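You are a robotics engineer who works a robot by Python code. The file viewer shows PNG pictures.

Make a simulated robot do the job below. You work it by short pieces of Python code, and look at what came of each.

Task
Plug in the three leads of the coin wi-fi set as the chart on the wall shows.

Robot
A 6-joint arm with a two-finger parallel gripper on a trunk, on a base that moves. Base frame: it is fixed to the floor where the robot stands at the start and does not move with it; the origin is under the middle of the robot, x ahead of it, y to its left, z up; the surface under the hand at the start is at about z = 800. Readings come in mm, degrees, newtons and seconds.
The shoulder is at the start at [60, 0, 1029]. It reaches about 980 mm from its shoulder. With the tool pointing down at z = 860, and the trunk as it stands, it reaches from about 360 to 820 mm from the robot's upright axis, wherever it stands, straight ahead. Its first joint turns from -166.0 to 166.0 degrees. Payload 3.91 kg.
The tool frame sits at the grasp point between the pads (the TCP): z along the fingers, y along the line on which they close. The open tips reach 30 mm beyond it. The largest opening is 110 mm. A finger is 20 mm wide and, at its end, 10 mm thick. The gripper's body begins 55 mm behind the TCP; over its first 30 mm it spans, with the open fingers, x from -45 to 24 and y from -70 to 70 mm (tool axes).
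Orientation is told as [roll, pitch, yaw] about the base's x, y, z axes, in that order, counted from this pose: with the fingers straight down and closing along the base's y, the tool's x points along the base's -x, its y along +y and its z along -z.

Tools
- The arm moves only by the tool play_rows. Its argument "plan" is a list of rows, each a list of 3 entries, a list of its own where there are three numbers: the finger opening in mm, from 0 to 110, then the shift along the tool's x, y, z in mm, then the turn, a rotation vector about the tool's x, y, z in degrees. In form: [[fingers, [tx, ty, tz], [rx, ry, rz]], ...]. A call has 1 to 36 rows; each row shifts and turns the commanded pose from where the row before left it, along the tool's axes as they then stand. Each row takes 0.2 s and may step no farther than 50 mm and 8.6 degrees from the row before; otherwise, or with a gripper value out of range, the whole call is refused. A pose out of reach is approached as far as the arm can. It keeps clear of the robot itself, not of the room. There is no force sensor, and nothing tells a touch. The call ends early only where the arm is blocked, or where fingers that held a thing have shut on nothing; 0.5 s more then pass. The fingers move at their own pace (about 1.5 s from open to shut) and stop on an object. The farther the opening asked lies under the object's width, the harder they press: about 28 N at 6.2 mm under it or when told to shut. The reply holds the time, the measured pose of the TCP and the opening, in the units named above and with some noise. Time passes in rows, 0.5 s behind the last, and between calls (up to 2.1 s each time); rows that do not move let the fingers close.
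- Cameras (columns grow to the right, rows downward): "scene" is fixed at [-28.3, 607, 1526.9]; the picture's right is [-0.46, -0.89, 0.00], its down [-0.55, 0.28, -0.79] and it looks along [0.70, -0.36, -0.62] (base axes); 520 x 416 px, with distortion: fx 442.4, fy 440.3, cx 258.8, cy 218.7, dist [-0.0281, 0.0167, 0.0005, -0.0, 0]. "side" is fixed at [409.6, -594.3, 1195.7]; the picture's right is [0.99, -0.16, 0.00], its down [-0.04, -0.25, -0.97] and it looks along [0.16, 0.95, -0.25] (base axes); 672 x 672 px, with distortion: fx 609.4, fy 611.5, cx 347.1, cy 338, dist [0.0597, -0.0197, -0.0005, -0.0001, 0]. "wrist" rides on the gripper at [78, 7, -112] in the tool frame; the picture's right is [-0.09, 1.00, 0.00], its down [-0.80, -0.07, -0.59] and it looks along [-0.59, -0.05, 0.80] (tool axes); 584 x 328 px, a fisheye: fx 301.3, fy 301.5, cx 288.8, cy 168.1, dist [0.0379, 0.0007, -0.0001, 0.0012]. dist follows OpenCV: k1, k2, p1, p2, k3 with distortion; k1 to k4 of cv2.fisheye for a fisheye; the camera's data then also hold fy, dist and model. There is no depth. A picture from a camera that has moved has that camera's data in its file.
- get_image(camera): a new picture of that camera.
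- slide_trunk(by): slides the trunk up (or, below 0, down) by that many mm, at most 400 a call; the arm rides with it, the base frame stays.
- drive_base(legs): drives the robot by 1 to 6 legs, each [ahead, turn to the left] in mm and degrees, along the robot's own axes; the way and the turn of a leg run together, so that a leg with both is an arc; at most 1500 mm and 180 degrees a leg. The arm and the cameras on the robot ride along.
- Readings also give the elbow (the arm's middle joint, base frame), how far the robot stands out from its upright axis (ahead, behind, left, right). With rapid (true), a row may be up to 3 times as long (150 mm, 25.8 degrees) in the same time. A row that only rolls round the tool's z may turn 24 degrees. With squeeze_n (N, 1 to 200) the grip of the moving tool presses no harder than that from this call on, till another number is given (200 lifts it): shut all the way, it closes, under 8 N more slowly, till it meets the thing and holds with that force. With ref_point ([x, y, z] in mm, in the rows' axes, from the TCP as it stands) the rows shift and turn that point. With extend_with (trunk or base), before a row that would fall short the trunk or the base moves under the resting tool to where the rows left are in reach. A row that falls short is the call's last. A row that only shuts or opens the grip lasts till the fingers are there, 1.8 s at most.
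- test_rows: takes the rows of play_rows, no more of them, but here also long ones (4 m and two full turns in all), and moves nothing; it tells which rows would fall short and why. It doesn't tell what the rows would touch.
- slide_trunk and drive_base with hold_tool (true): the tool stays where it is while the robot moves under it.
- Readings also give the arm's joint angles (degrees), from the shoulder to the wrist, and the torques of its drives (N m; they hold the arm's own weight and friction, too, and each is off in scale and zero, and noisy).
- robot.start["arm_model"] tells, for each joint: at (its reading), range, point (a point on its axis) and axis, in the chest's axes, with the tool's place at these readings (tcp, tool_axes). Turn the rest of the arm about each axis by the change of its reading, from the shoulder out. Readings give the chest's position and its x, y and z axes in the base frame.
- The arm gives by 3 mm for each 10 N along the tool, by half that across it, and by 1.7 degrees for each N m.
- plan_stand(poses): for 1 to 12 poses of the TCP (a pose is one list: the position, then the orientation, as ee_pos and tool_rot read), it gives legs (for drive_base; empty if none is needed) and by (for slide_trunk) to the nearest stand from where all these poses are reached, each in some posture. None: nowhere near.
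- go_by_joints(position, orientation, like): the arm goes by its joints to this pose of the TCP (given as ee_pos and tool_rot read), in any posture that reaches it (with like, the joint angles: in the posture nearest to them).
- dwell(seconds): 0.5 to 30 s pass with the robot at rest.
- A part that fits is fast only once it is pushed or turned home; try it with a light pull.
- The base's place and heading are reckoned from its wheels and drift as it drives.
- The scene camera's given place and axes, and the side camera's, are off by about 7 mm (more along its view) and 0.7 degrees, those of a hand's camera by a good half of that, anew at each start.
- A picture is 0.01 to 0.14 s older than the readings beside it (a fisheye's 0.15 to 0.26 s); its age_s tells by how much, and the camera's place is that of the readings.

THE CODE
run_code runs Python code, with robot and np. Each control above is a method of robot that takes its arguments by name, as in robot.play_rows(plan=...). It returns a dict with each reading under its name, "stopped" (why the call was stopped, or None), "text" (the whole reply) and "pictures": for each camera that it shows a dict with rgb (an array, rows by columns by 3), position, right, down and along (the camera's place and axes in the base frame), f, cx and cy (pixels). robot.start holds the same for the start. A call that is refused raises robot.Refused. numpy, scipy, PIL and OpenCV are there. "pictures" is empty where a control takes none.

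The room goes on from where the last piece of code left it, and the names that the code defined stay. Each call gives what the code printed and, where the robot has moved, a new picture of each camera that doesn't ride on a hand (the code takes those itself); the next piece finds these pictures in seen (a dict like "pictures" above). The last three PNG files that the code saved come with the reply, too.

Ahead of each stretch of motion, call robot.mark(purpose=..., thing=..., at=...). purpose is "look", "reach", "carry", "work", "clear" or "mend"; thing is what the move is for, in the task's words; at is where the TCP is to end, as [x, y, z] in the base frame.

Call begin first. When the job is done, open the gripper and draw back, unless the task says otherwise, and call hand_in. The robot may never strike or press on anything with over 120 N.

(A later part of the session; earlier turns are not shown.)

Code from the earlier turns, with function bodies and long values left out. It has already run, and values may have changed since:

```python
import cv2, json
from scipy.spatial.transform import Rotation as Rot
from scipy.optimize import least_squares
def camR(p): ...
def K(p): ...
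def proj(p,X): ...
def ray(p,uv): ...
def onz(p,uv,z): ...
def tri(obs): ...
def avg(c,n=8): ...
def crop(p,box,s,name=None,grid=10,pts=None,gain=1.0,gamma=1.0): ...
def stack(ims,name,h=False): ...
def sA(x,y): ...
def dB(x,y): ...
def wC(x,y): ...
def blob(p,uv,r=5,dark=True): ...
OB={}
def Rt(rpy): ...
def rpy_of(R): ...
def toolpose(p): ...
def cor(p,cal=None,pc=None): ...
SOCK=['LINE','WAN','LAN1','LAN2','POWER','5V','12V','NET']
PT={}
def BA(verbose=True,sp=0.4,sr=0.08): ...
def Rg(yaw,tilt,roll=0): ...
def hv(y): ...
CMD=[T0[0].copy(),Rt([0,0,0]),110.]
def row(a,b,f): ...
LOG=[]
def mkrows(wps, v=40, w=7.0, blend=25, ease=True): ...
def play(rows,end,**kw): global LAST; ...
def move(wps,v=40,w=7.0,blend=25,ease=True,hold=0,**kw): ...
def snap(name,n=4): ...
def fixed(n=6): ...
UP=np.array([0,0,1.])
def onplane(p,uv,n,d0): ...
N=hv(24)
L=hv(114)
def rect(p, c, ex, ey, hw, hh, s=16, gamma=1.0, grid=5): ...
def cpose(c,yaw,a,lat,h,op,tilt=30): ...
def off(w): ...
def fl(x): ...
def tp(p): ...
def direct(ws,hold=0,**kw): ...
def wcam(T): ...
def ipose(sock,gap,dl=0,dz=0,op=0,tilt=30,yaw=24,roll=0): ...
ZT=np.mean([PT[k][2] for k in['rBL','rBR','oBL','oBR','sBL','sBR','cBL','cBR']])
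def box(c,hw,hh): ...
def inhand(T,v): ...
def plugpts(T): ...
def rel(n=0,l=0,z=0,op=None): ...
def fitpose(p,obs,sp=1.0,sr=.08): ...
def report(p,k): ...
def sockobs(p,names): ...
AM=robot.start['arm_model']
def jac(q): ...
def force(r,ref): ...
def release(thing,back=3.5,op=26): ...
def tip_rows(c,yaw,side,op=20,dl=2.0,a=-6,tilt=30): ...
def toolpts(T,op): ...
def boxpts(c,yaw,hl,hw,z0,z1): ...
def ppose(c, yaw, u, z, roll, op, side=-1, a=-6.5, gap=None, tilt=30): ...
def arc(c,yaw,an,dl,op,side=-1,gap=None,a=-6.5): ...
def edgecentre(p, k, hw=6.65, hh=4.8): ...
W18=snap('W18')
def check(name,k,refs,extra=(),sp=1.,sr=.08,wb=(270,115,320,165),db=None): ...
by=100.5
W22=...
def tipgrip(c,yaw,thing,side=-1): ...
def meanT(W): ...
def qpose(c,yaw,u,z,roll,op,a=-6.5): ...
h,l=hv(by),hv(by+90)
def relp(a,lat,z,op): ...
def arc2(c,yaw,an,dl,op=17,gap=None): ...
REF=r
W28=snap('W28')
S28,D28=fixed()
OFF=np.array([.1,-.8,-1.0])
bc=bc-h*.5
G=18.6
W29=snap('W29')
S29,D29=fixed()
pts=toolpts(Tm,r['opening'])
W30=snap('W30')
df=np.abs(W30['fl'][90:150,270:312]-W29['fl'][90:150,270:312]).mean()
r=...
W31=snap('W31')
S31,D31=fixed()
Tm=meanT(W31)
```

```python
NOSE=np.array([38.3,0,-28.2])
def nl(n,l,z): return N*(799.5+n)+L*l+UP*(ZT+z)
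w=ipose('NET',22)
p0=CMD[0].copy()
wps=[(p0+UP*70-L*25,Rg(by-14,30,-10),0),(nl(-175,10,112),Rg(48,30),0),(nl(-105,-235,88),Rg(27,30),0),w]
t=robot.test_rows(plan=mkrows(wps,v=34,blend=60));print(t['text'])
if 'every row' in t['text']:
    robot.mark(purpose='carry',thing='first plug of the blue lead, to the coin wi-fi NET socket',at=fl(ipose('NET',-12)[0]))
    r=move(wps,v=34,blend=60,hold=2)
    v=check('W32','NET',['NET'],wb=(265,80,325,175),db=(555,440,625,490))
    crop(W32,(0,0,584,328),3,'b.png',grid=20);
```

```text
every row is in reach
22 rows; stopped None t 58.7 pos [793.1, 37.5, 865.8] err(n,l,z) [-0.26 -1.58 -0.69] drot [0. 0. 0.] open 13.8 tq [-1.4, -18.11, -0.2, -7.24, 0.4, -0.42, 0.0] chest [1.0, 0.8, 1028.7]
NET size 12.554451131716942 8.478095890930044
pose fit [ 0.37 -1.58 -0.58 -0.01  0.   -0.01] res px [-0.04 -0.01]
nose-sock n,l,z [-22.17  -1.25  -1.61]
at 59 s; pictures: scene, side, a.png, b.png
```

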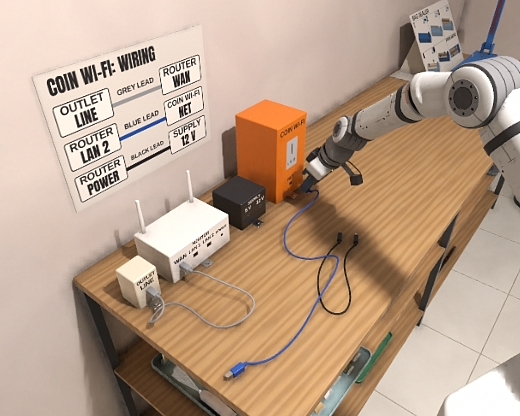

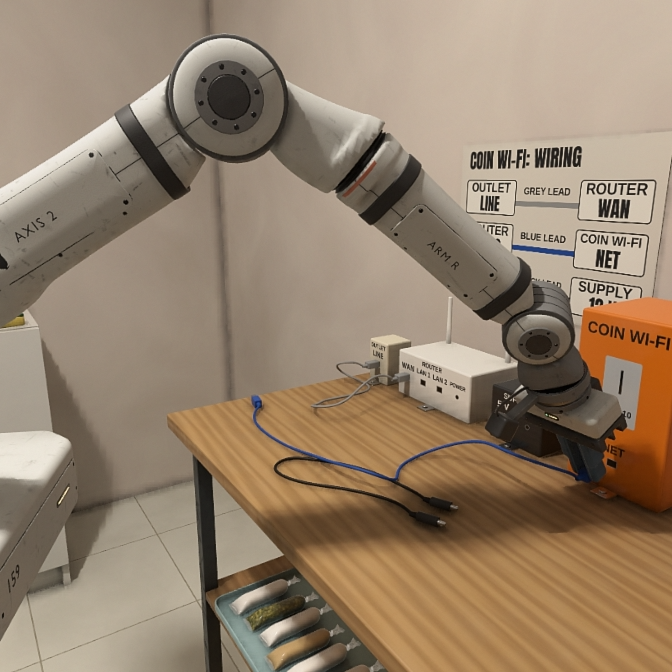

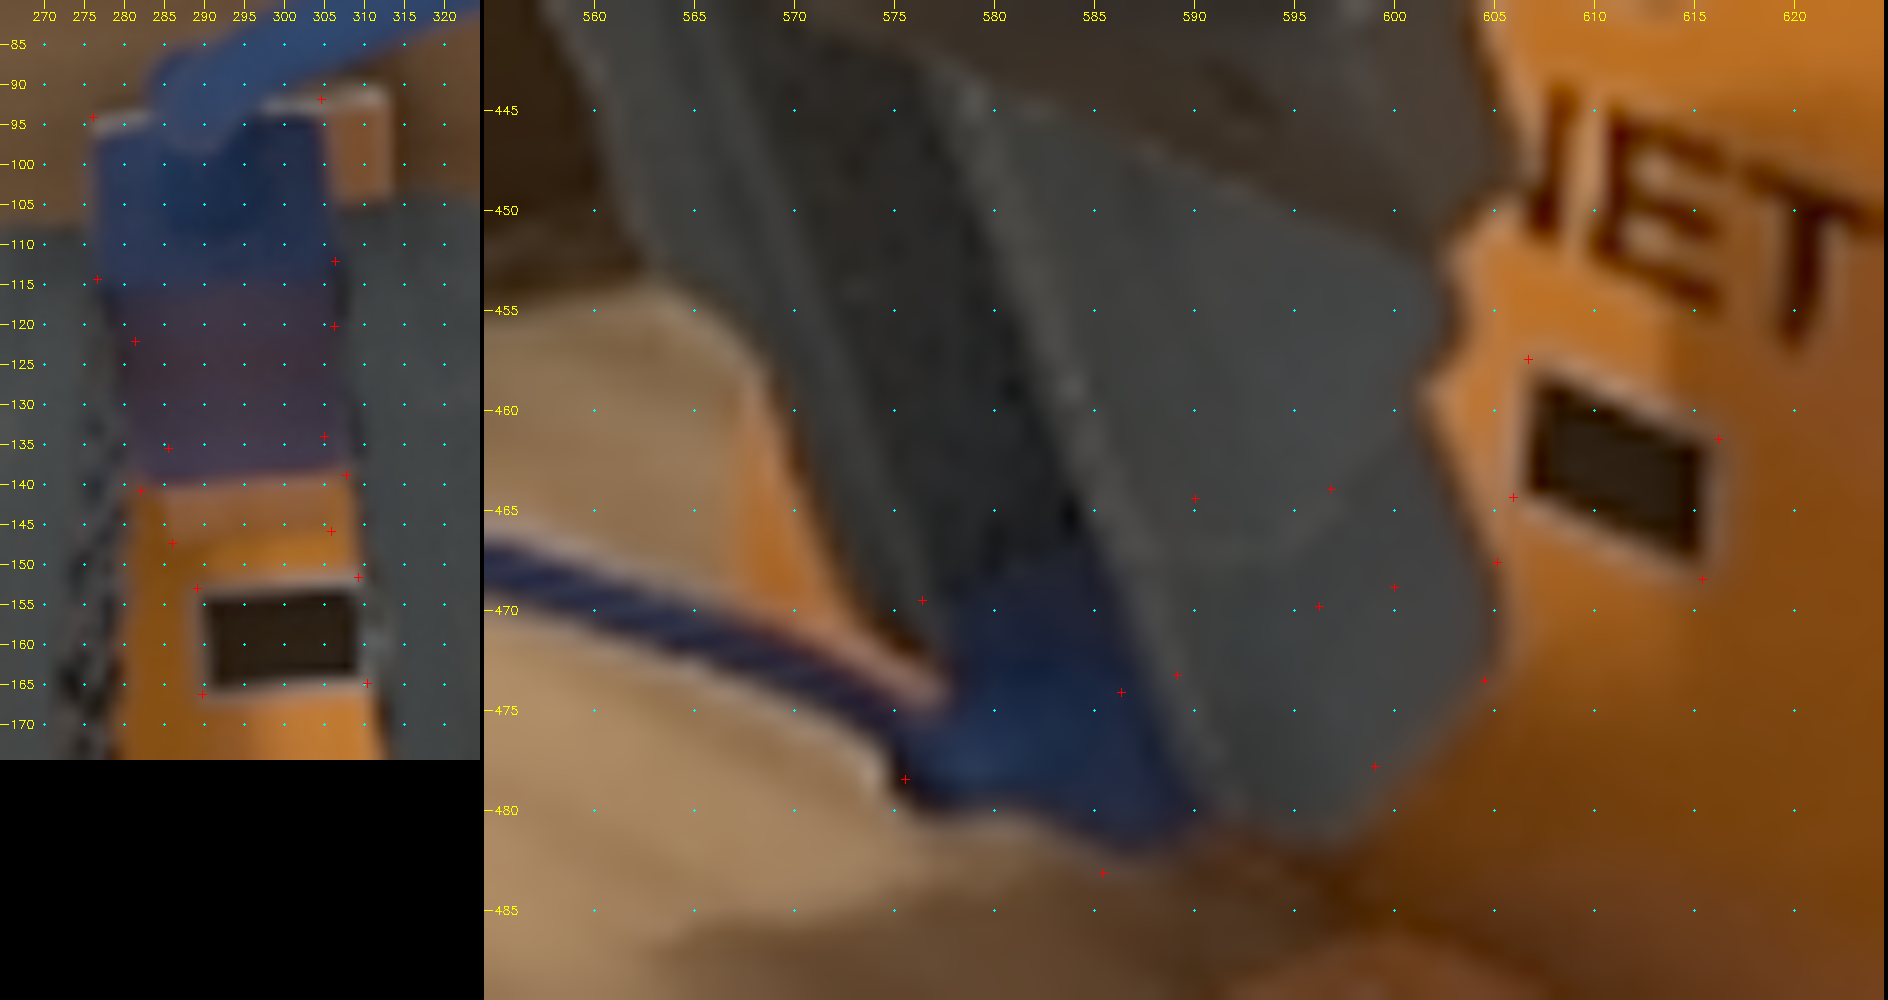

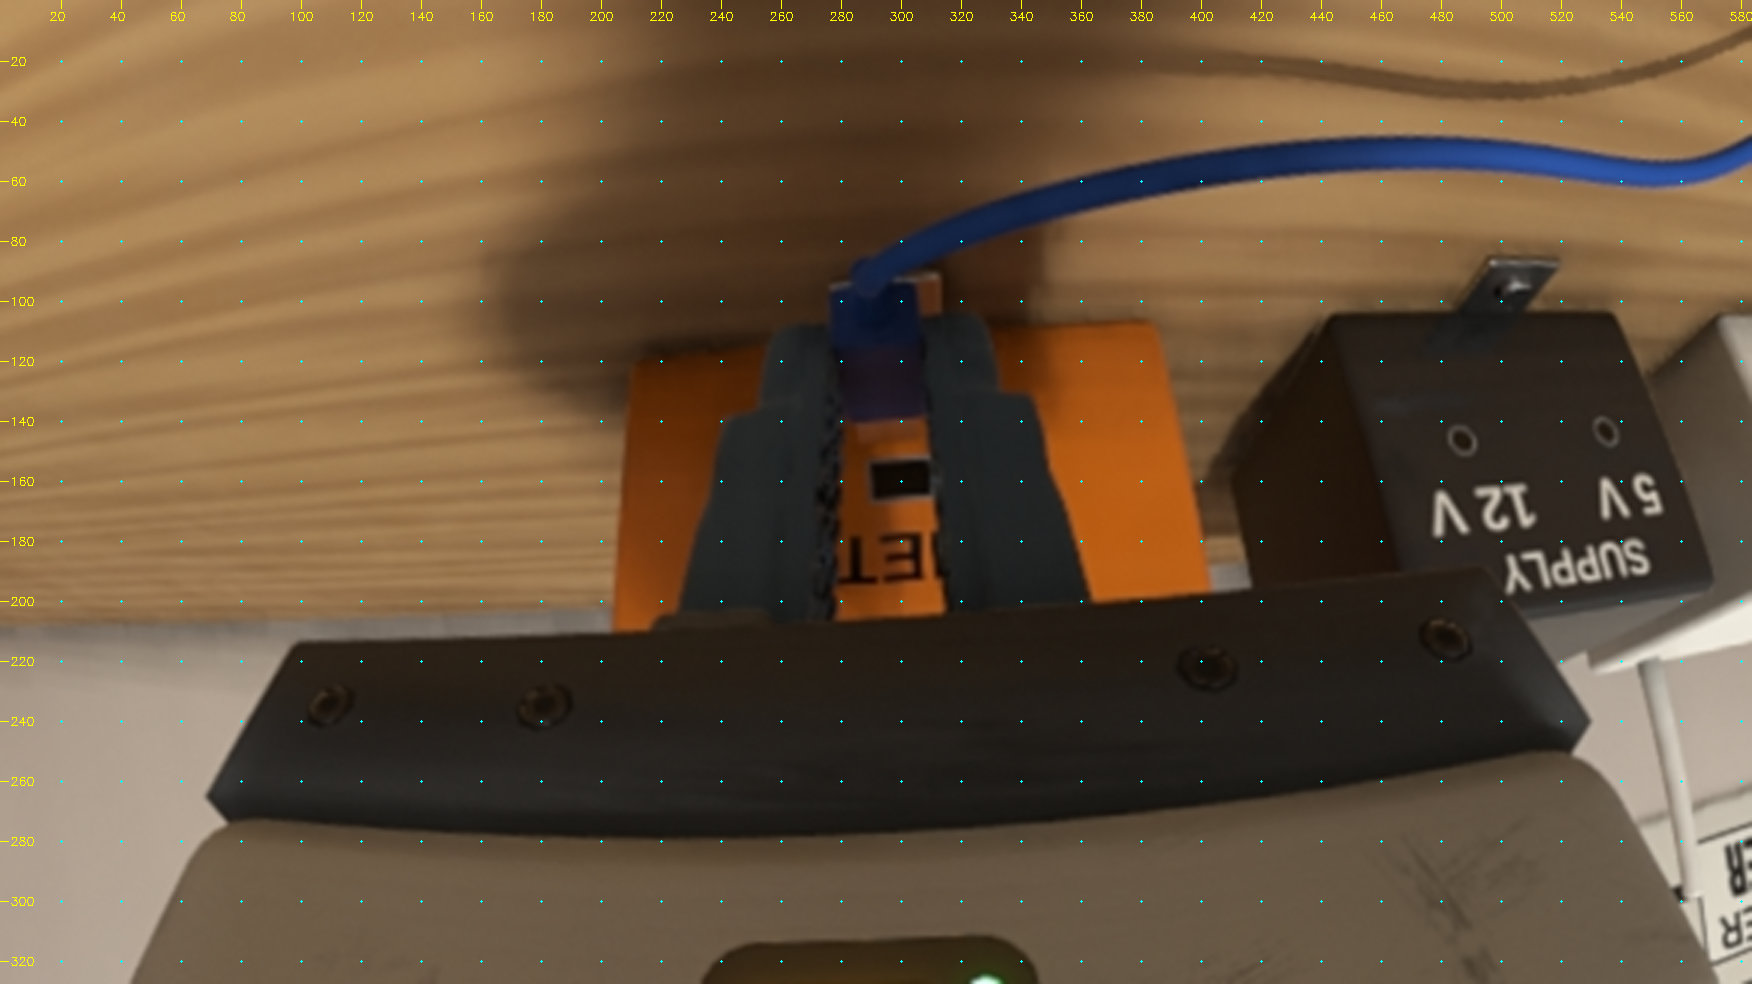

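```python
def ringcentre(p,k):
    im=rect(p,PT[k],-L,UP,10,10,s=10,grid=0).astype(np.float32).mean(2)
    yy,xx=np.mgrid[-60:61,-60:61];rr=np.hypot(xx,yy)/10;t=np.exp(-((rr-4.1)/.9)**2).astype(np.float32)
    m=cv2.matchTemplate(im,t,cv2.TM_CCOEFF_NORMED);j,i=np.unravel_index(m.argmax(),m.shape)
    dx,dy=(i+60+.5)/10-10,10-(j+60+.5)/10;print(k,'ring',dx,dy,m.max())
    assert m.max()>.5
    return proj(cor(p),PT[k]-L*dx+UP*dy)[0]
W32=snap('W32')
for k in['12V','5V']: OB[k].append((W32,ringcentre(W32,k)))
OB['NET'].append((W32,edgecentre(W32,'NET')))
for k in['12V','5V']: OB[k].append((W18,ringcentre(W18,k)))
for k in['WAN','LAN2']: OB[k].append((W18,edgecentre(W18,k)))
OB['POWER'].append((W18,sockobs(W18,['POWER'])[0][1]))
BA(False,sp=.8,sr=.1)
for k in SOCK: print(k,PT[k],PT[k]@N,PT[k]@L)
v=report(W32,'NET')
r=move([rel(-v[0]-2.7,-v[1]-.4,-v[2]-.4)],v=10,hold=2)
v=check('W33','NET',['12V','5V'])
```

```text
12V ring -0.05000000000000071 -0.34999999999999964 0.71872365
5V ring 0.15000000000000036 -0.5500000000000007 0.8017323
NET size 12.537972326190948 8.467928266035056
12V ring 0.6500000000000004 0.05000000000000071 0.7761472
5V ring 0.6500000000000004 -0.25 0.74699724
WAN size 13.326278380538193 9.365214268769154
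LAN2 size 13.037173326080255 9.325096421112297
cal {'scene': array([-0.95,  5.33, -0.15,  0.14,  0.33, -0.31]), 'side': array([-0.9 ,  4.  , -0.87,  0.07,  0.63,  0.17]), 'wrist': array([-1.89,  1.96,  6.06,  0.04,  0.19,  0.06])} cost 43.99736249112354 354
LINE [638.84 529.77 838.38] 799.080318390649 224.1276162371986
WAN [677.28 443.8  838.46] 799.2332521568978 129.96035468374393
LAN1 [695.36 403.61 838.45] 799.4050206746821 85.88765493229899
LAN2 [713.39 363.48 838.48] 799.5593788358608 41.8950300264052
POWER [731.33 323.26 838.47] 799.5883672914847 -2.146143585787977
5V [772.31 232.11 838.46] 799.9499680386888 -102.07983475824821
12V [791.97 188.16 838.49] 800.0338864003644 -150.23046962388716
NET [847.62  63.95 838.53] 800.353032646993 -286.3331307651864
nose-sock n,l,z [-22.13  -1.27  -1.58]
6 rows; stopped None t 60.1 pos [809.9, 48.6, 869.0] err(n,l,z) [0.18 0.86 1.33] drot [0. 0. 0.] open 13.8 tq [-1.0, -18.74, 0.08, -7.75, 0.22, -0.29, 0.04] chest [1.1, 0.9, 1028.7]
12V ring 0.6500000000000004 0.05000000000000071 0.7381772
5V ring 0.9499999999999993 -0.15000000000000036 0.7630184
pose fit [-0.62 -0.14  0.31  0.03  0.01  0.01] res px [-0.08 -0.11  0.1   0.12]
nose-sock n,l,z [-1.72 -0.12  0.67]
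at 60 s; pictures: scene, side, a.png
```

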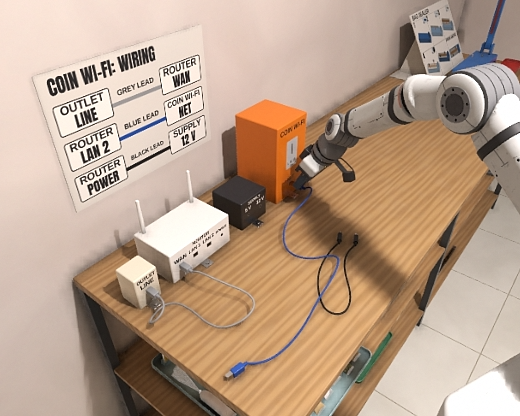

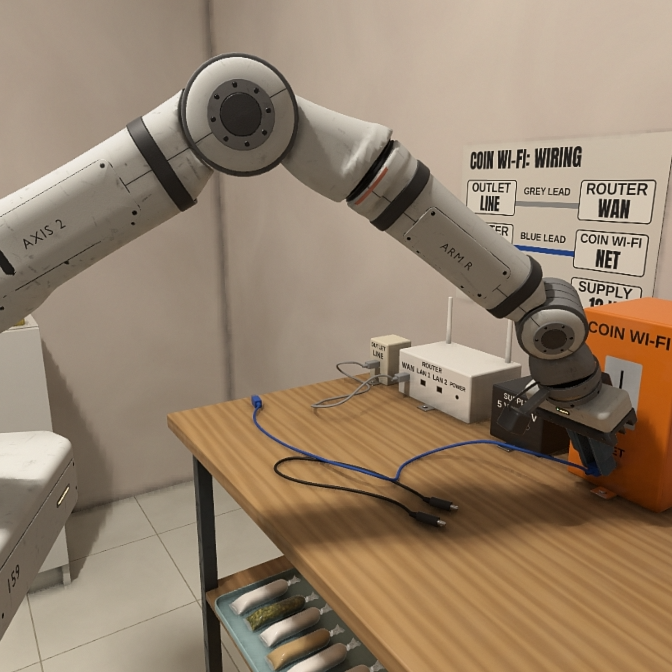

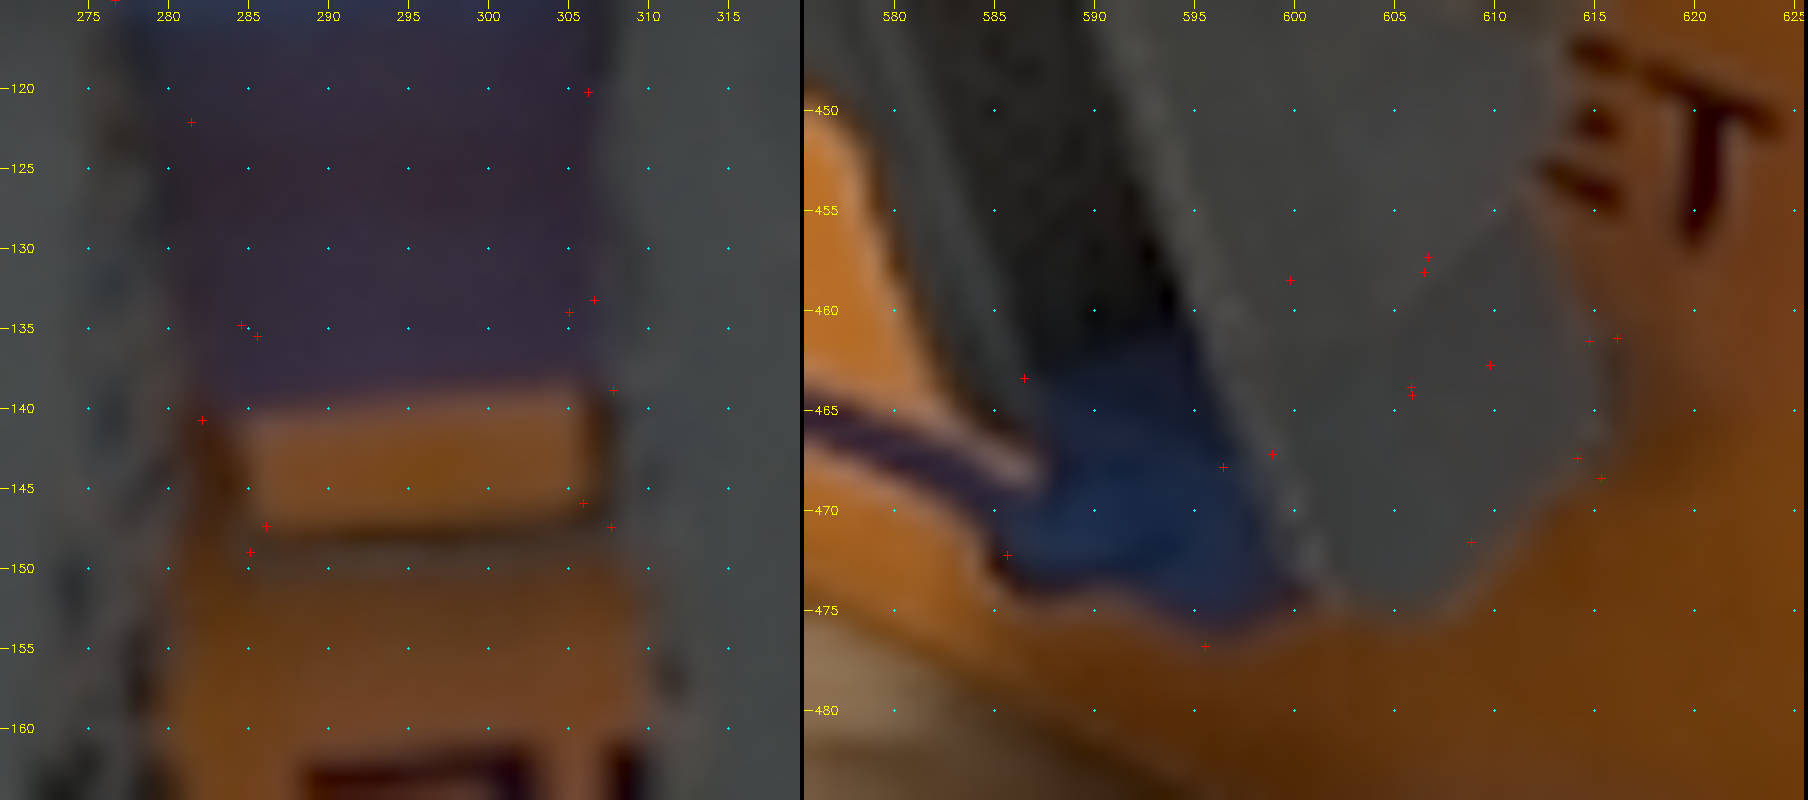

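```python
def press(thing,k,sockname,dl,dz,refs,name,total=24,first=8,lim=9,pull=4.5):
    global REF
    REF=LAST
    robot.mark(purpose='work',thing=f'{thing}: press it into the {sockname} socket',at=fl(CMD[0]+N*14))
    r=direct([rel(.5,dl,dz),rel(first/2,dl,dz),rel(first,dl,dz)]);F=force(r,REF)
    if F[0]<lim:
        r=move([rel(total-first,0,-.3)],v=4.1,ease=False,hold=1);F=force(r,REF)
        check(name+'a',k,refs,sp=2,sr=.2)
        robot.mark(purpose='work',thing=f'{thing}: light pull to check that it holds',at=fl(CMD[0]-N*10))
        back=-(np.array(r['ee_pos'])-CMD[0])@N+pull
        r=move([rel(-back,0,0.3)],v=5,ease=False,hold=1);F=force(r,REF)
    return check(name,k,refs,sp=2,sr=.2,wb=(265,80,325,165))
v=press('first plug of the blue lead','NET','coin wi-fi NET',.15,-.9,['12V','5V'],'W34')
stack([crop(S34,(210,345,270,390),14,grid=5,pts=proj(cor(S34),boxpts(PT['b2'],101,13,6,ZT-1,ZT+12.5))),crop(D34,(235,385,280,430),14,grid=5)],'b.png',True);
```

```text
3 rows; stopped None t 61.1 pos [816.5, 49.4, 868.0] err(n,l,z) [-1.47 -1.24  1.23] drot [-0.04  0.09  0.1 ] open 13.8 tq [-1.32, -18.62, -0.13, -7.63, 0.55, -0.69, 0.0] chest [0.9, 0.8, 1028.7]
  force n,l,z [ 3.   -0.05 -1.59]
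5 rows; stopped None t 62.2 pos [823.2, 53.0, 866.9] err(n,l,z) [-9.89 -0.68  0.43] drot [-0.29  1.08  0.1 ] open 13.8 tq [-8.63, -19.22, 0.33, -14.24, 2.15, -3.46, 0.04] chest [-2.3, 0.4, 1028.6]
  force n,l,z [24.58  2.61 -4.52]
12V ring -0.9499999999999993 -0.6500000000000004 0.7702212
5V ring -1.3499999999999996 -0.6500000000000004 0.7929736
pose fit [ 0.81  0.3   0.09 -0.01 -0.01 -0.04] res px [ 0.02  0.01 -0.02 -0.  ]
nose-sock n,l,z [12.    0.16 -0.64]
4 rows; stopped None t 63.0 pos [822.8, 53.7, 868.0] err(n,l,z) [4.42 0.12 1.23] drot [ 0.09 -0.84 -0.05] open 13.8 tq [3.77, -17.08, -0.11, -3.45, -0.78, 0.93, 0.09] chest [1.1, 0.3, 1029.3]
  force n,l,z [-11.42  -2.8   -0.51]
12V ring -0.34999999999999964 -0.15000000000000036 0.7491279
5V ring -0.34999999999999964 -0.15000000000000036 0.7467435
pose fit [ 0.18 -0.24  0.1   0.    0.    0.  ] res px [-0.01  0.    0.01 -0.  ]
nose-sock n,l,z [11.46  0.12  0.04]
at 63 s; pictures: scene, side, a.png, b.png
```

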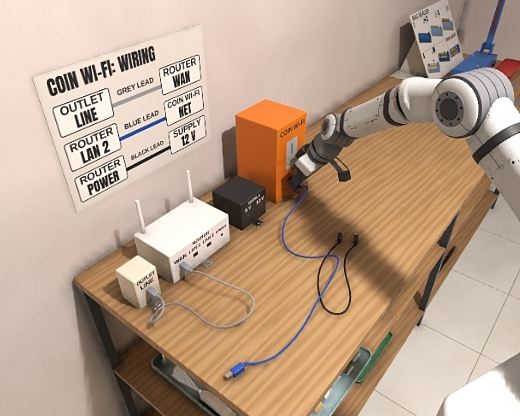

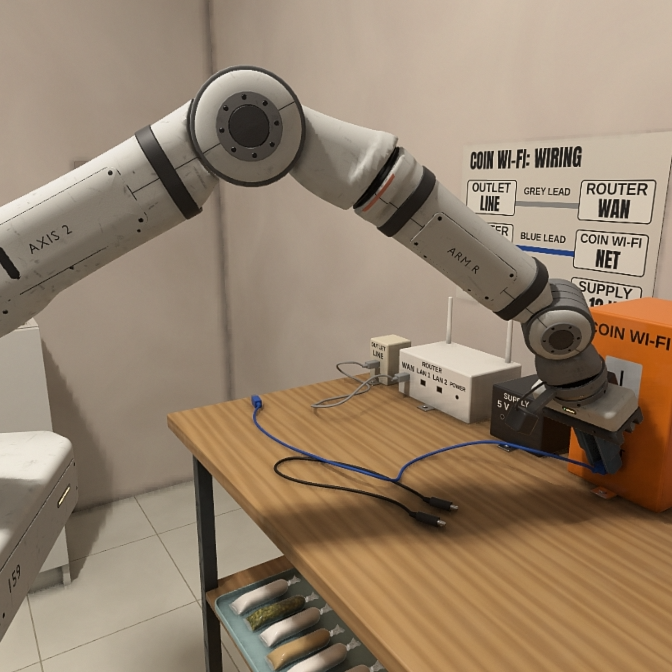

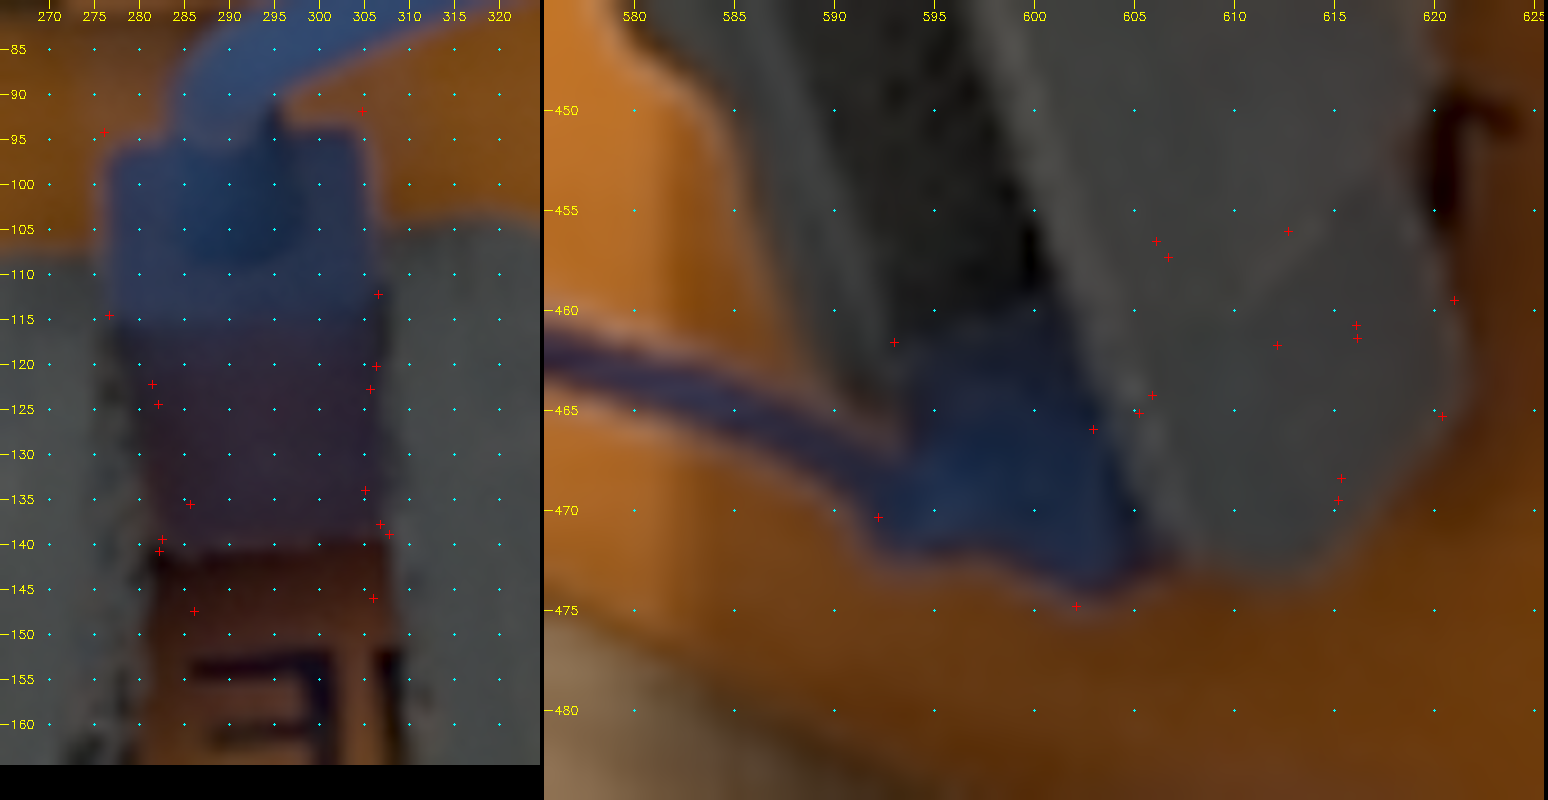

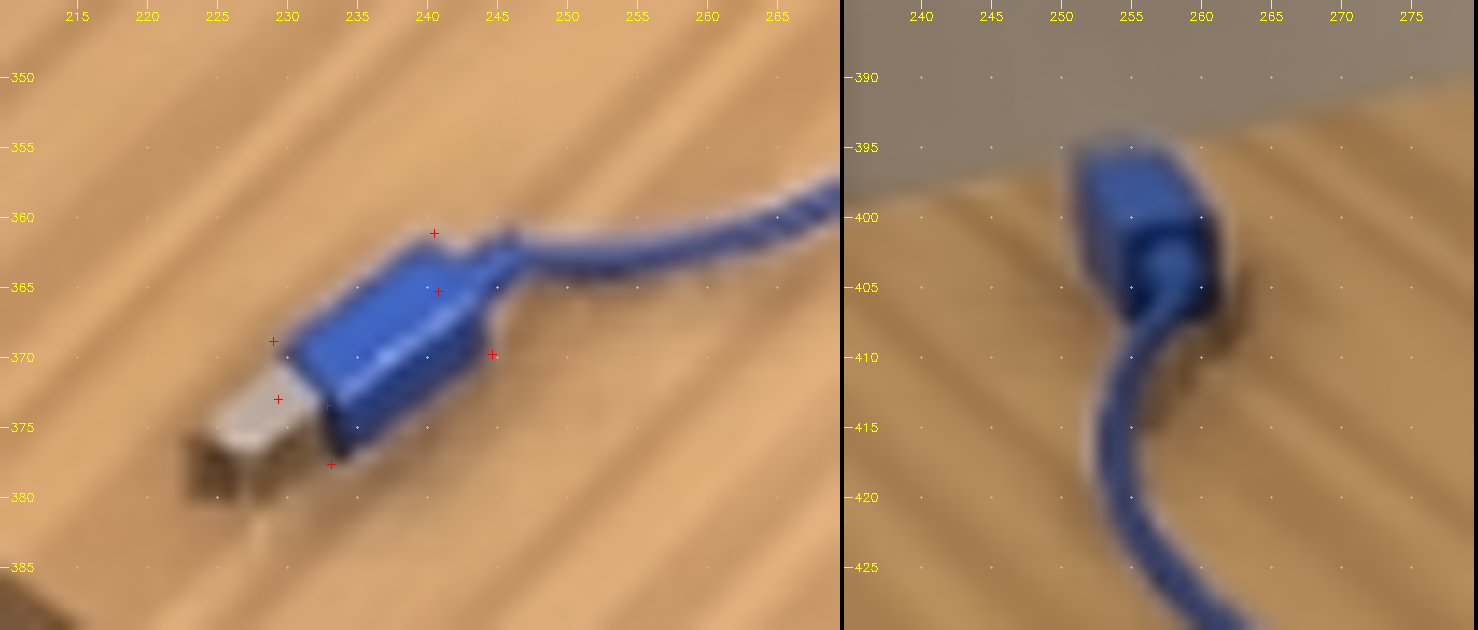

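```python
q=onz(wcam(((toolpose(W22)[0]+np.array([428.5,431.8,845.9]))/2,W22['cmd'][1])),[(348,99.5),(373.5,103),(369.3,130),(346.3,127.3)],ZT+12);print(q,PT['b2'])
bc=(q.mean(0)+PT['b2'])/2;by=100.8;OFF=np.array([.5,-.3,-1.0]);h,l=hv(by),hv(by+90)
w=ppose(bc,by,-3.6,18,20,17)
wps=[rel(-26,0,66,26),(nl(-190,-40,135),Rg(60,30,-8),17),(w[0]+UP*55-hv(by)*15,Rg(by-5,30,-18),17),w]
t=robot.test_rows(plan=mkrows(wps,v=38,blend=40));print(t['text'])
if 'every row' in t['text']:
    release('first plug of the blue lead',4.5)
    robot.mark(purpose='reach',thing='second plug of the blue lead',at=fl(w[0]))
    r=move(wps,v=40,w=8,blend=40,hold=1);REF=r
    W35=snap('W35');S35,D35=fixed();Tm=meanT(W35);print(Tm[0]-CMD[0],OFF)
    pts=toolpts(Tm,r['opening'])+boxpts(bc,by,13,6,ZT-1,ZT+12.5)
    stack([crop(W35,(240,50,340,170),8,gamma=.7,grid=5,pts=proj(wcam(Tm),pts)),crop(D35,(225,370,285,430),16,gamma=.7,grid=5,pts=proj(cor(D35),pts))],'a.png',True);
```

```text
[[410.38 427.13 812.32]
 [398.5  424.4  812.32]
 [392.25 448.3  812.32]
 [404.41 451.75 812.32]] [400.9  438.17 806.41]
would fall short: row 19, 20 (row 19: joint 6 at its end (1 is at the shoulder); short by 11.0 mm and 1.0 degrees; another posture of the arm reaches the last pose; with extend_with the robot looks for a place from which the rows are in reach)
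at 63 s; pictures: scene, side
```

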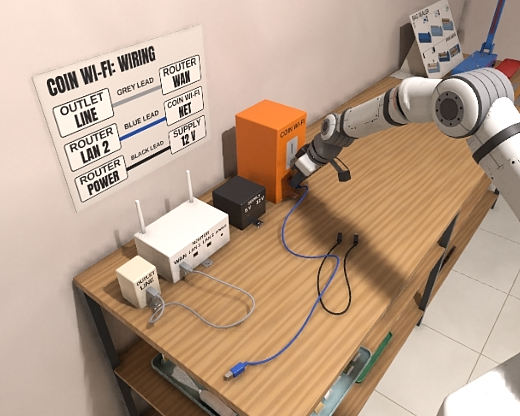

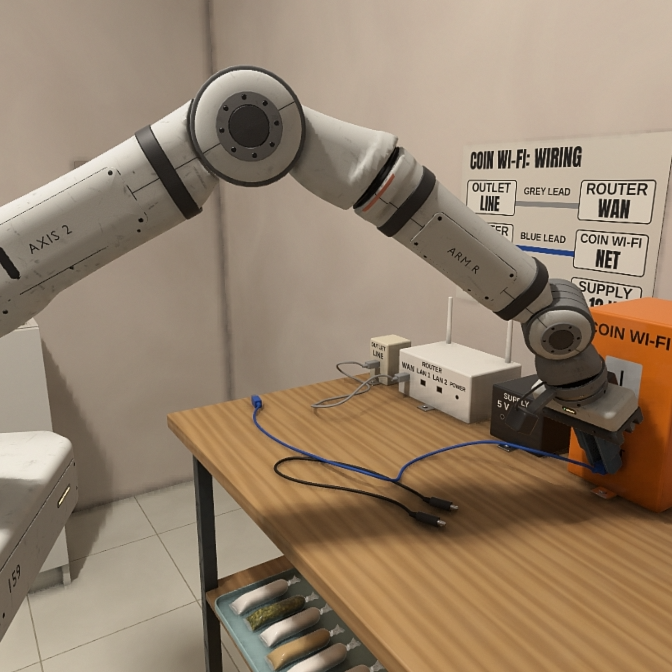

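```python
def fk(q):
    pts=np.array(AM['point'],float);ax=np.array(AM['axis'],float);tcp=np.array(AM['tcp'],float);R=np.array(AM['tool_axes'],float).T
    for i in range(7):
        if np.linalg.norm(ax[i])<.5: continue
        Ri=Rot.from_rotvec(ax[i]/np.linalg.norm(ax[i])*np.radians(q[i]-AM['at'][i])).as_matrix()
        for j in range(i+1,7): pts[j]=pts[i]+Ri@(pts[j]-pts[i]);ax[j]=Ri@ax[j]
        tcp=pts[i]+Ri@(tcp-pts[i]);R=Ri@R
    return tcp+[0,0,1029],R
def ik(w,q0):
    def f(q):
        p,R=fk(q);return np.r_[p-w[0],Rot.from_matrix(R@w[1].T).as_rotvec(degrees=True)*5,(q-q0)*.01]
    return least_squares(f,np.array(q0,float)).x
for c,R,r in LOG[-18:]: print(r['time_s'],r['joint angles'])
def trace(wps,**kw):
    q=np.array(LAST['joint angles']);p,R=CMD[0].copy(),CMD[1].copy();o=[]
    for f,t,rv in mkrows(wps,**kw):
        p=p+R@np.array(t);R=R@Rot.from_rotvec(rv,degrees=True).as_matrix();q=ik((p,R),q);o.append(q)
    return np.array(o)
print(trace(wps,v=38,blend=40)[::2])
for tl in(20,15):
    w2=ppose(bc,by,-3.6,18,20,17,tilt=tl)
    wp2=[rel(-26,0,66,26),(nl(-190,-40,135),Rg(60,tl+3,-6),17),(w2[0]+UP*55-hv(by)*15,Rg(by-5,tl,-17),17),w2]
    print(tl,trace(wp2,v=38,blend=40)[[3,6,9,12,15,-1]])
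```

```text
36.0 [-38.2, 48.9, 0.0, 82.6, -19.9, 20.8, 31.3]
37.2 [-37.9, 50.5, 0.0, 79.1, -17.0, 23.3, 28.1]
38.2 [-38.1, 49.5, 0.0, 81.4, -20.1, 20.6, 31.4]
39.2 [-38.1, 49.8, 0.0, 80.9, -19.9, 21.4, 30.9]
42.8 [-43.3, 36.2, 0.0, 116.7, 95.5, 17.6, -152.4]
44.4 [-42.8, 37.6, 0.0, 115.2, 96.1, 17.8, -153.5]
46.0 [-42.4, 37.5, 0.0, 114.5, 93.7, 18.1, -151.2]
47.2 [-38.7, 42.0, 0.0, 102.8, 55.6, 32.6, -108.8]
48.5 [-38.7, 41.6, 0.0, 104.0, 56.9, 32.3, -110.3]
49.7 [-38.5, 42.3, 0.0, 103.0, 56.1, 32.1, -109.8]
51.0 [-43.0, 37.1, 0.0, 116.4, 110.9, 16.2, -170.1]
52.8 [-42.4, 39.0, 0.0, 114.3, 109.4, 16.4, -169.0]
54.2 [-42.4, 38.9, 0.0, 114.2, 108.8, 16.4, -168.4]
58.7 [0.3, 50.4, 0.0, 80.0, 29.5, 24.7, -48.5]
60.1 [-0.5, 52.6, 0.0, 75.1, 26.2, 26.8, -44.4]
61.1 [-0.7, 53.6, 0.0, 73.2, 25.1, 27.7, -43.1]
62.2 [-1.1, 55.3, 0.0, 69.6, 22.1, 30.3, -39.6]
63.0 [-0.9, 53.9, 0.0, 72.7, 25.9, 27.0, -43.6]
[[  -0.7    52.27    0.     73.81   24.73   28.21  -42.55]
 [  -0.69   44.56    0.     80.54   24.71   29.31  -43.56]
 [  -3.82   37.78    0.     92.85   32.82   25.16  -58.52]
 [  -8.02   32.14    0.    103.43   41.5    21.81  -73.31]
 [ -13.13   27.33    0.    112.14   49.56   19.44  -86.7 ]
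 [ -19.44   24.05    0.    118.87   59.24   17.12 -100.72]
 [ -26.94   23.07    0.    123.36   75.14   14.85 -120.12]
 [ -35.14   23.23    0.    125.91   91.18   13.49 -139.03]
 [ -43.67   24.48    0.    126.47  104.87   12.71 -155.26]
 [ -47.09   31.37    0.    125.48  127.62   16.2  -182.74]]
20 [[  -2.23   41.17   -0.     85.96   25.9    28.63  -48.37]
 [  -8.83   32.64   -0.    101.08   29.46   25.11  -60.98]
 [ -17.66   26.13   -0.    111.93   28.87   23.08  -67.21]
 [ -29.54   23.49   -0.    119.43   32.19   16.    -75.07]
 [ -42.92   23.94    0.    122.16   30.11    9.98  -76.12]
 [ -51.65   32.85    0.    121.64  130.17    3.64 -182.26]]
15 [[ -2.43  41.28  -0.    85.5   23.92  29.31 -46.5 ]
 [ -9.59  32.97  -0.    99.64  22.05  27.13 -53.63]
 [-19.07  26.78  -0.   109.52  16.38  26.74 -54.43]
 [-31.28  24.06  -0.   117.08  13.31  19.37 -55.34]
 [-44.83  24.53  -0.   119.78   2.72  13.88 -47.46]
 [-53.7   33.17  -0.   119.45 -37.43   3.32 -12.83]]
at 63 s; pictures: none, as the robot has not moved
```

```python
q0=np.array([-46,32,0,124,110,15,-165.])
for tl in(27,30,34,38):
    for ro in(15,17,20):
        print(tl,ro,ik(ppose(bc,by,-3.6,10,ro,17,tilt=tl),q0)[4:],ik(ppose(bc,by,8,8,ro,17,tilt=tl),q0)[4:])
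for dz in(60,100,150):
    w2=ppose(bc,by,-3.6,10,20,17);print(dz,ik((w2[0]+UP*dz,w2[1]),q0))
print(ik(ppose(bc,by,-3.6,10,20,17,side=1),np.array([-40,42,0,103,40,40,-100.])))
```

```text
27 15 [ 105.97   13.74 -160.33] [ 101.89   13.91 -156.95]
27 17 [ 117.64   13.44 -172.31] [ 113.4    13.45 -168.79]
27 20 [ 135.08   14.07 -190.16] [ 131.1    13.83 -186.95]
30 15 [ 111.5    17.5  -167.05] [ 108.06   17.56 -164.27]
30 17 [ 120.53   17.46 -176.47] [ 117.07   17.39 -173.69]
30 20 [ 133.75   18.22 -190.23] [ 130.5    17.95 -187.71]
34 15 [ 115.44   22.7  -172.69] [ 112.6    22.65 -170.45]
34 17 [ 122.22   22.86 -179.97] [ 119.4    22.71 -177.78]
34 20 [ 132.09   23.72 -190.55] [ 129.42   23.42 -188.55]
38 15 [ 117.37   27.97 -176.43] [ 114.94   27.84 -174.53]
38 17 [ 122.69   28.26 -182.36] [ 120.29   28.04 -180.52]
38 20 [ 130.45   29.16 -191.01] [ 128.14   28.82 -189.31]
60 [ -47.28   26.42    0.    124.87  109.2    13.84 -164.74]
100 [ -47.28   21.49   -0.    123.95   84.78   13.11 -139.65]
150 [ -47.28   15.99   -0.    121.88   56.62   15.7  -110.63]
[-37.78  45.08  -0.    99.73  49.27  49.93 -95.24]
at 63 s; pictures: none, as the robot has not moved
```

```python
w=ppose(bc,by,-3.6,21,20,17)
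wps=[rel(-26,0,66,26),(nl(-190,-40,145),Rg(60,30,-8),17),(w[0]+UP*100,w[1],17)]
print(trace(wps,v=40,w=8,blend=40)[-3:])
t=robot.test_rows(plan=mkrows(wps,v=40,w=8,blend=40));print(t['text'])
if 'every row' in t['text']:
    release('first plug of the blue lead',4.5)
    robot.mark(purpose='reach',thing='second plug of the blue lead',at=fl(w[0]))
    r=move(wps,v=40,w=8,blend=40)
    r=robot.slide_trunk(by=-100);LAST=r;REF=r;CMD[0]=CMD[0]-UP*100;print(r['text'])
    W35=snap('W35');S35,D35=fixed();Tm=meanT(W35);print(Tm[0]-CMD[0],OFF)
    pts=toolpts(Tm,r['opening'])+boxpts(bc,by,13,6,ZT-1,ZT+12.5)
    stack([crop(W35,(240,50,340,170),8,gamma=.7,grid=5,pts=proj(wcam(Tm),pts)),crop(D35,(225,370,285,430),16,gamma=.7,grid=5,pts=proj(cor(D35),pts))],'a.png',True);
```

```text
[[ -42.13   19.68   -0.    124.4    76.87   14.   -129.35]
 [ -45.71   20.01   -0.    123.91   77.75   13.55 -131.75]
 [ -47.28   20.21   -0.    123.58   77.84   13.36 -132.52]]
every row is in reach
2 rows; stopped None t 63.9 pos [823.1, 53.5, 866.6] err(n,l,z) [ 0.11 -0.18 -0.17] drot [-0.04  0.09  0.1 ] open 25.9 tq [-0.77, -18.43, 0.03, -7.88, 0.18, -0.27, 0.06] chest [1.1, -0.6, 1029.9]
18 rows; stopped None t 68.1 pos [386.2, 421.6, 948.3] err(n,l,z) [-1.31 -0.61 -0.23] drot [ 0.1   0.23 -0.08] open 16.9 tq [-1.17, -11.22, 0.02, -6.35, 0.34, 0.04, 0.01] chest [1.0, -0.6, 1029.9]
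time_s: 69.8
ee_pos: [387.1, 423.3, 848.8]
tool_rot: [-22.6, -28.2, 111.8]
opening: 16.9
joint angles: [-47.2, 20.1, 0.0, 123.5, 77.4, 13.5, -132.0]
joint torques: [-0.46, -11.06, -0.21, -5.76, 0.32, -0.02, 0.03]
elbow: [177.6, 126.0, 1291.3]
trunk travel left (down, up): [-354.0, 256.0]
robot x, y, heading: [2.2, -6.3, -0.0]
stands out: [436.0, 260.0, 450.0, 263.0]
chest position: [0.5, -0.3, 928.4]
chest axes: [[1.0, 0.0, -0.0001], [0.0, 1.0, -0.0001], [0.0001, 0.0001, 1.0]]
[ 0.3   0.09 -0.81] [ 0.5 -0.3 -1. ]
at 70 s; pictures: scene, side, a.png
```

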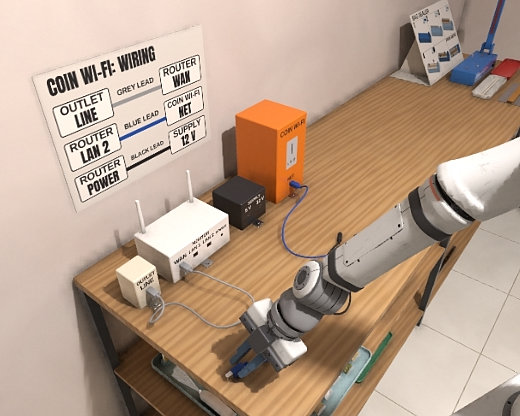

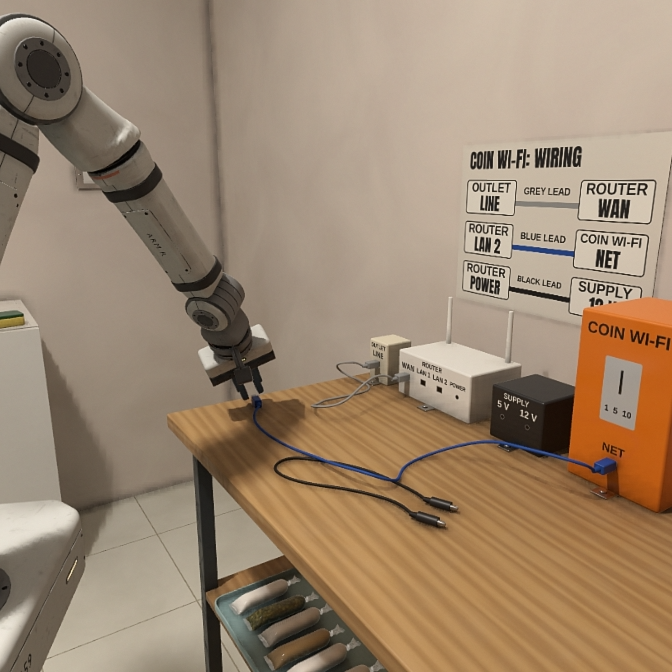

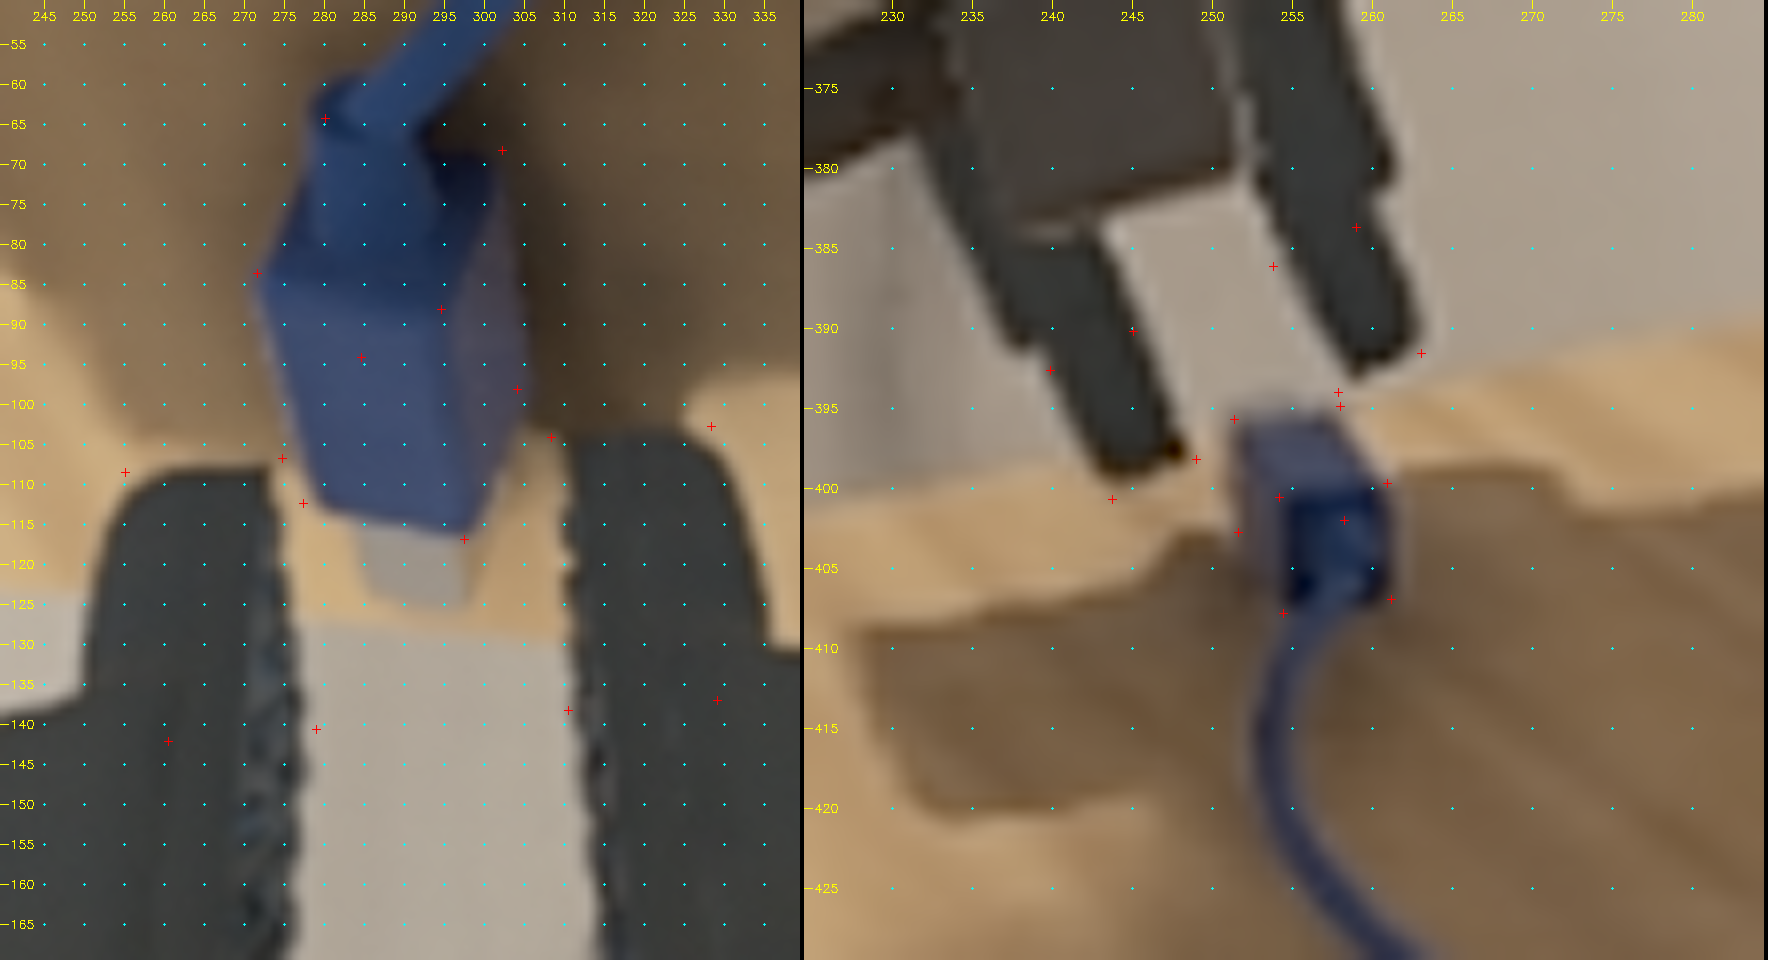

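```python
OFF=np.array([.3,0,-.7]);bc=bc+l*.7
robot.mark(purpose='work',thing='second plug of the blue lead: tip it onto its flat side and grip it',at=fl(arc2(bc,by,36,3)[0]))
r=direct([arc2(bc,by,-14.8,-3.5),arc2(bc,by,-14.8,.5),arc2(bc,by,-14.8,2.8)]+[arc2(bc,by,an,3) for an in(-8,3,14,25,37)],hold=1);force(r,REF)
W36=snap('W36');S36,D36=fixed();Tm=meanT(W36);print(Tm[0]-CMD[0],OFF)
stack([crop(W36,(240,50,340,170),8,gamma=.6,grid=5),crop(D36,(235,370,295,430),16,gamma=.6,grid=5)],'a.png',True);
```

```text
9 rows; stopped None t 71.9 pos [396.9, 423.6, 839.7] err(n,l,z) [-1.87 -0.18  5.21] drot [ 0.54 -0.07 -0.11] open 17.9 tq [2.33, -6.74, -0.09, -3.56, 0.01, -0.75, -0.03] chest [-1.2, -1.4, 927.9]
  force n,l,z [ 1.29 -2.39 -6.77]
[-1.   -1.06  3.54] [ 0.3  0.  -0.7]
at 72 s; pictures: scene, side, a.png
```

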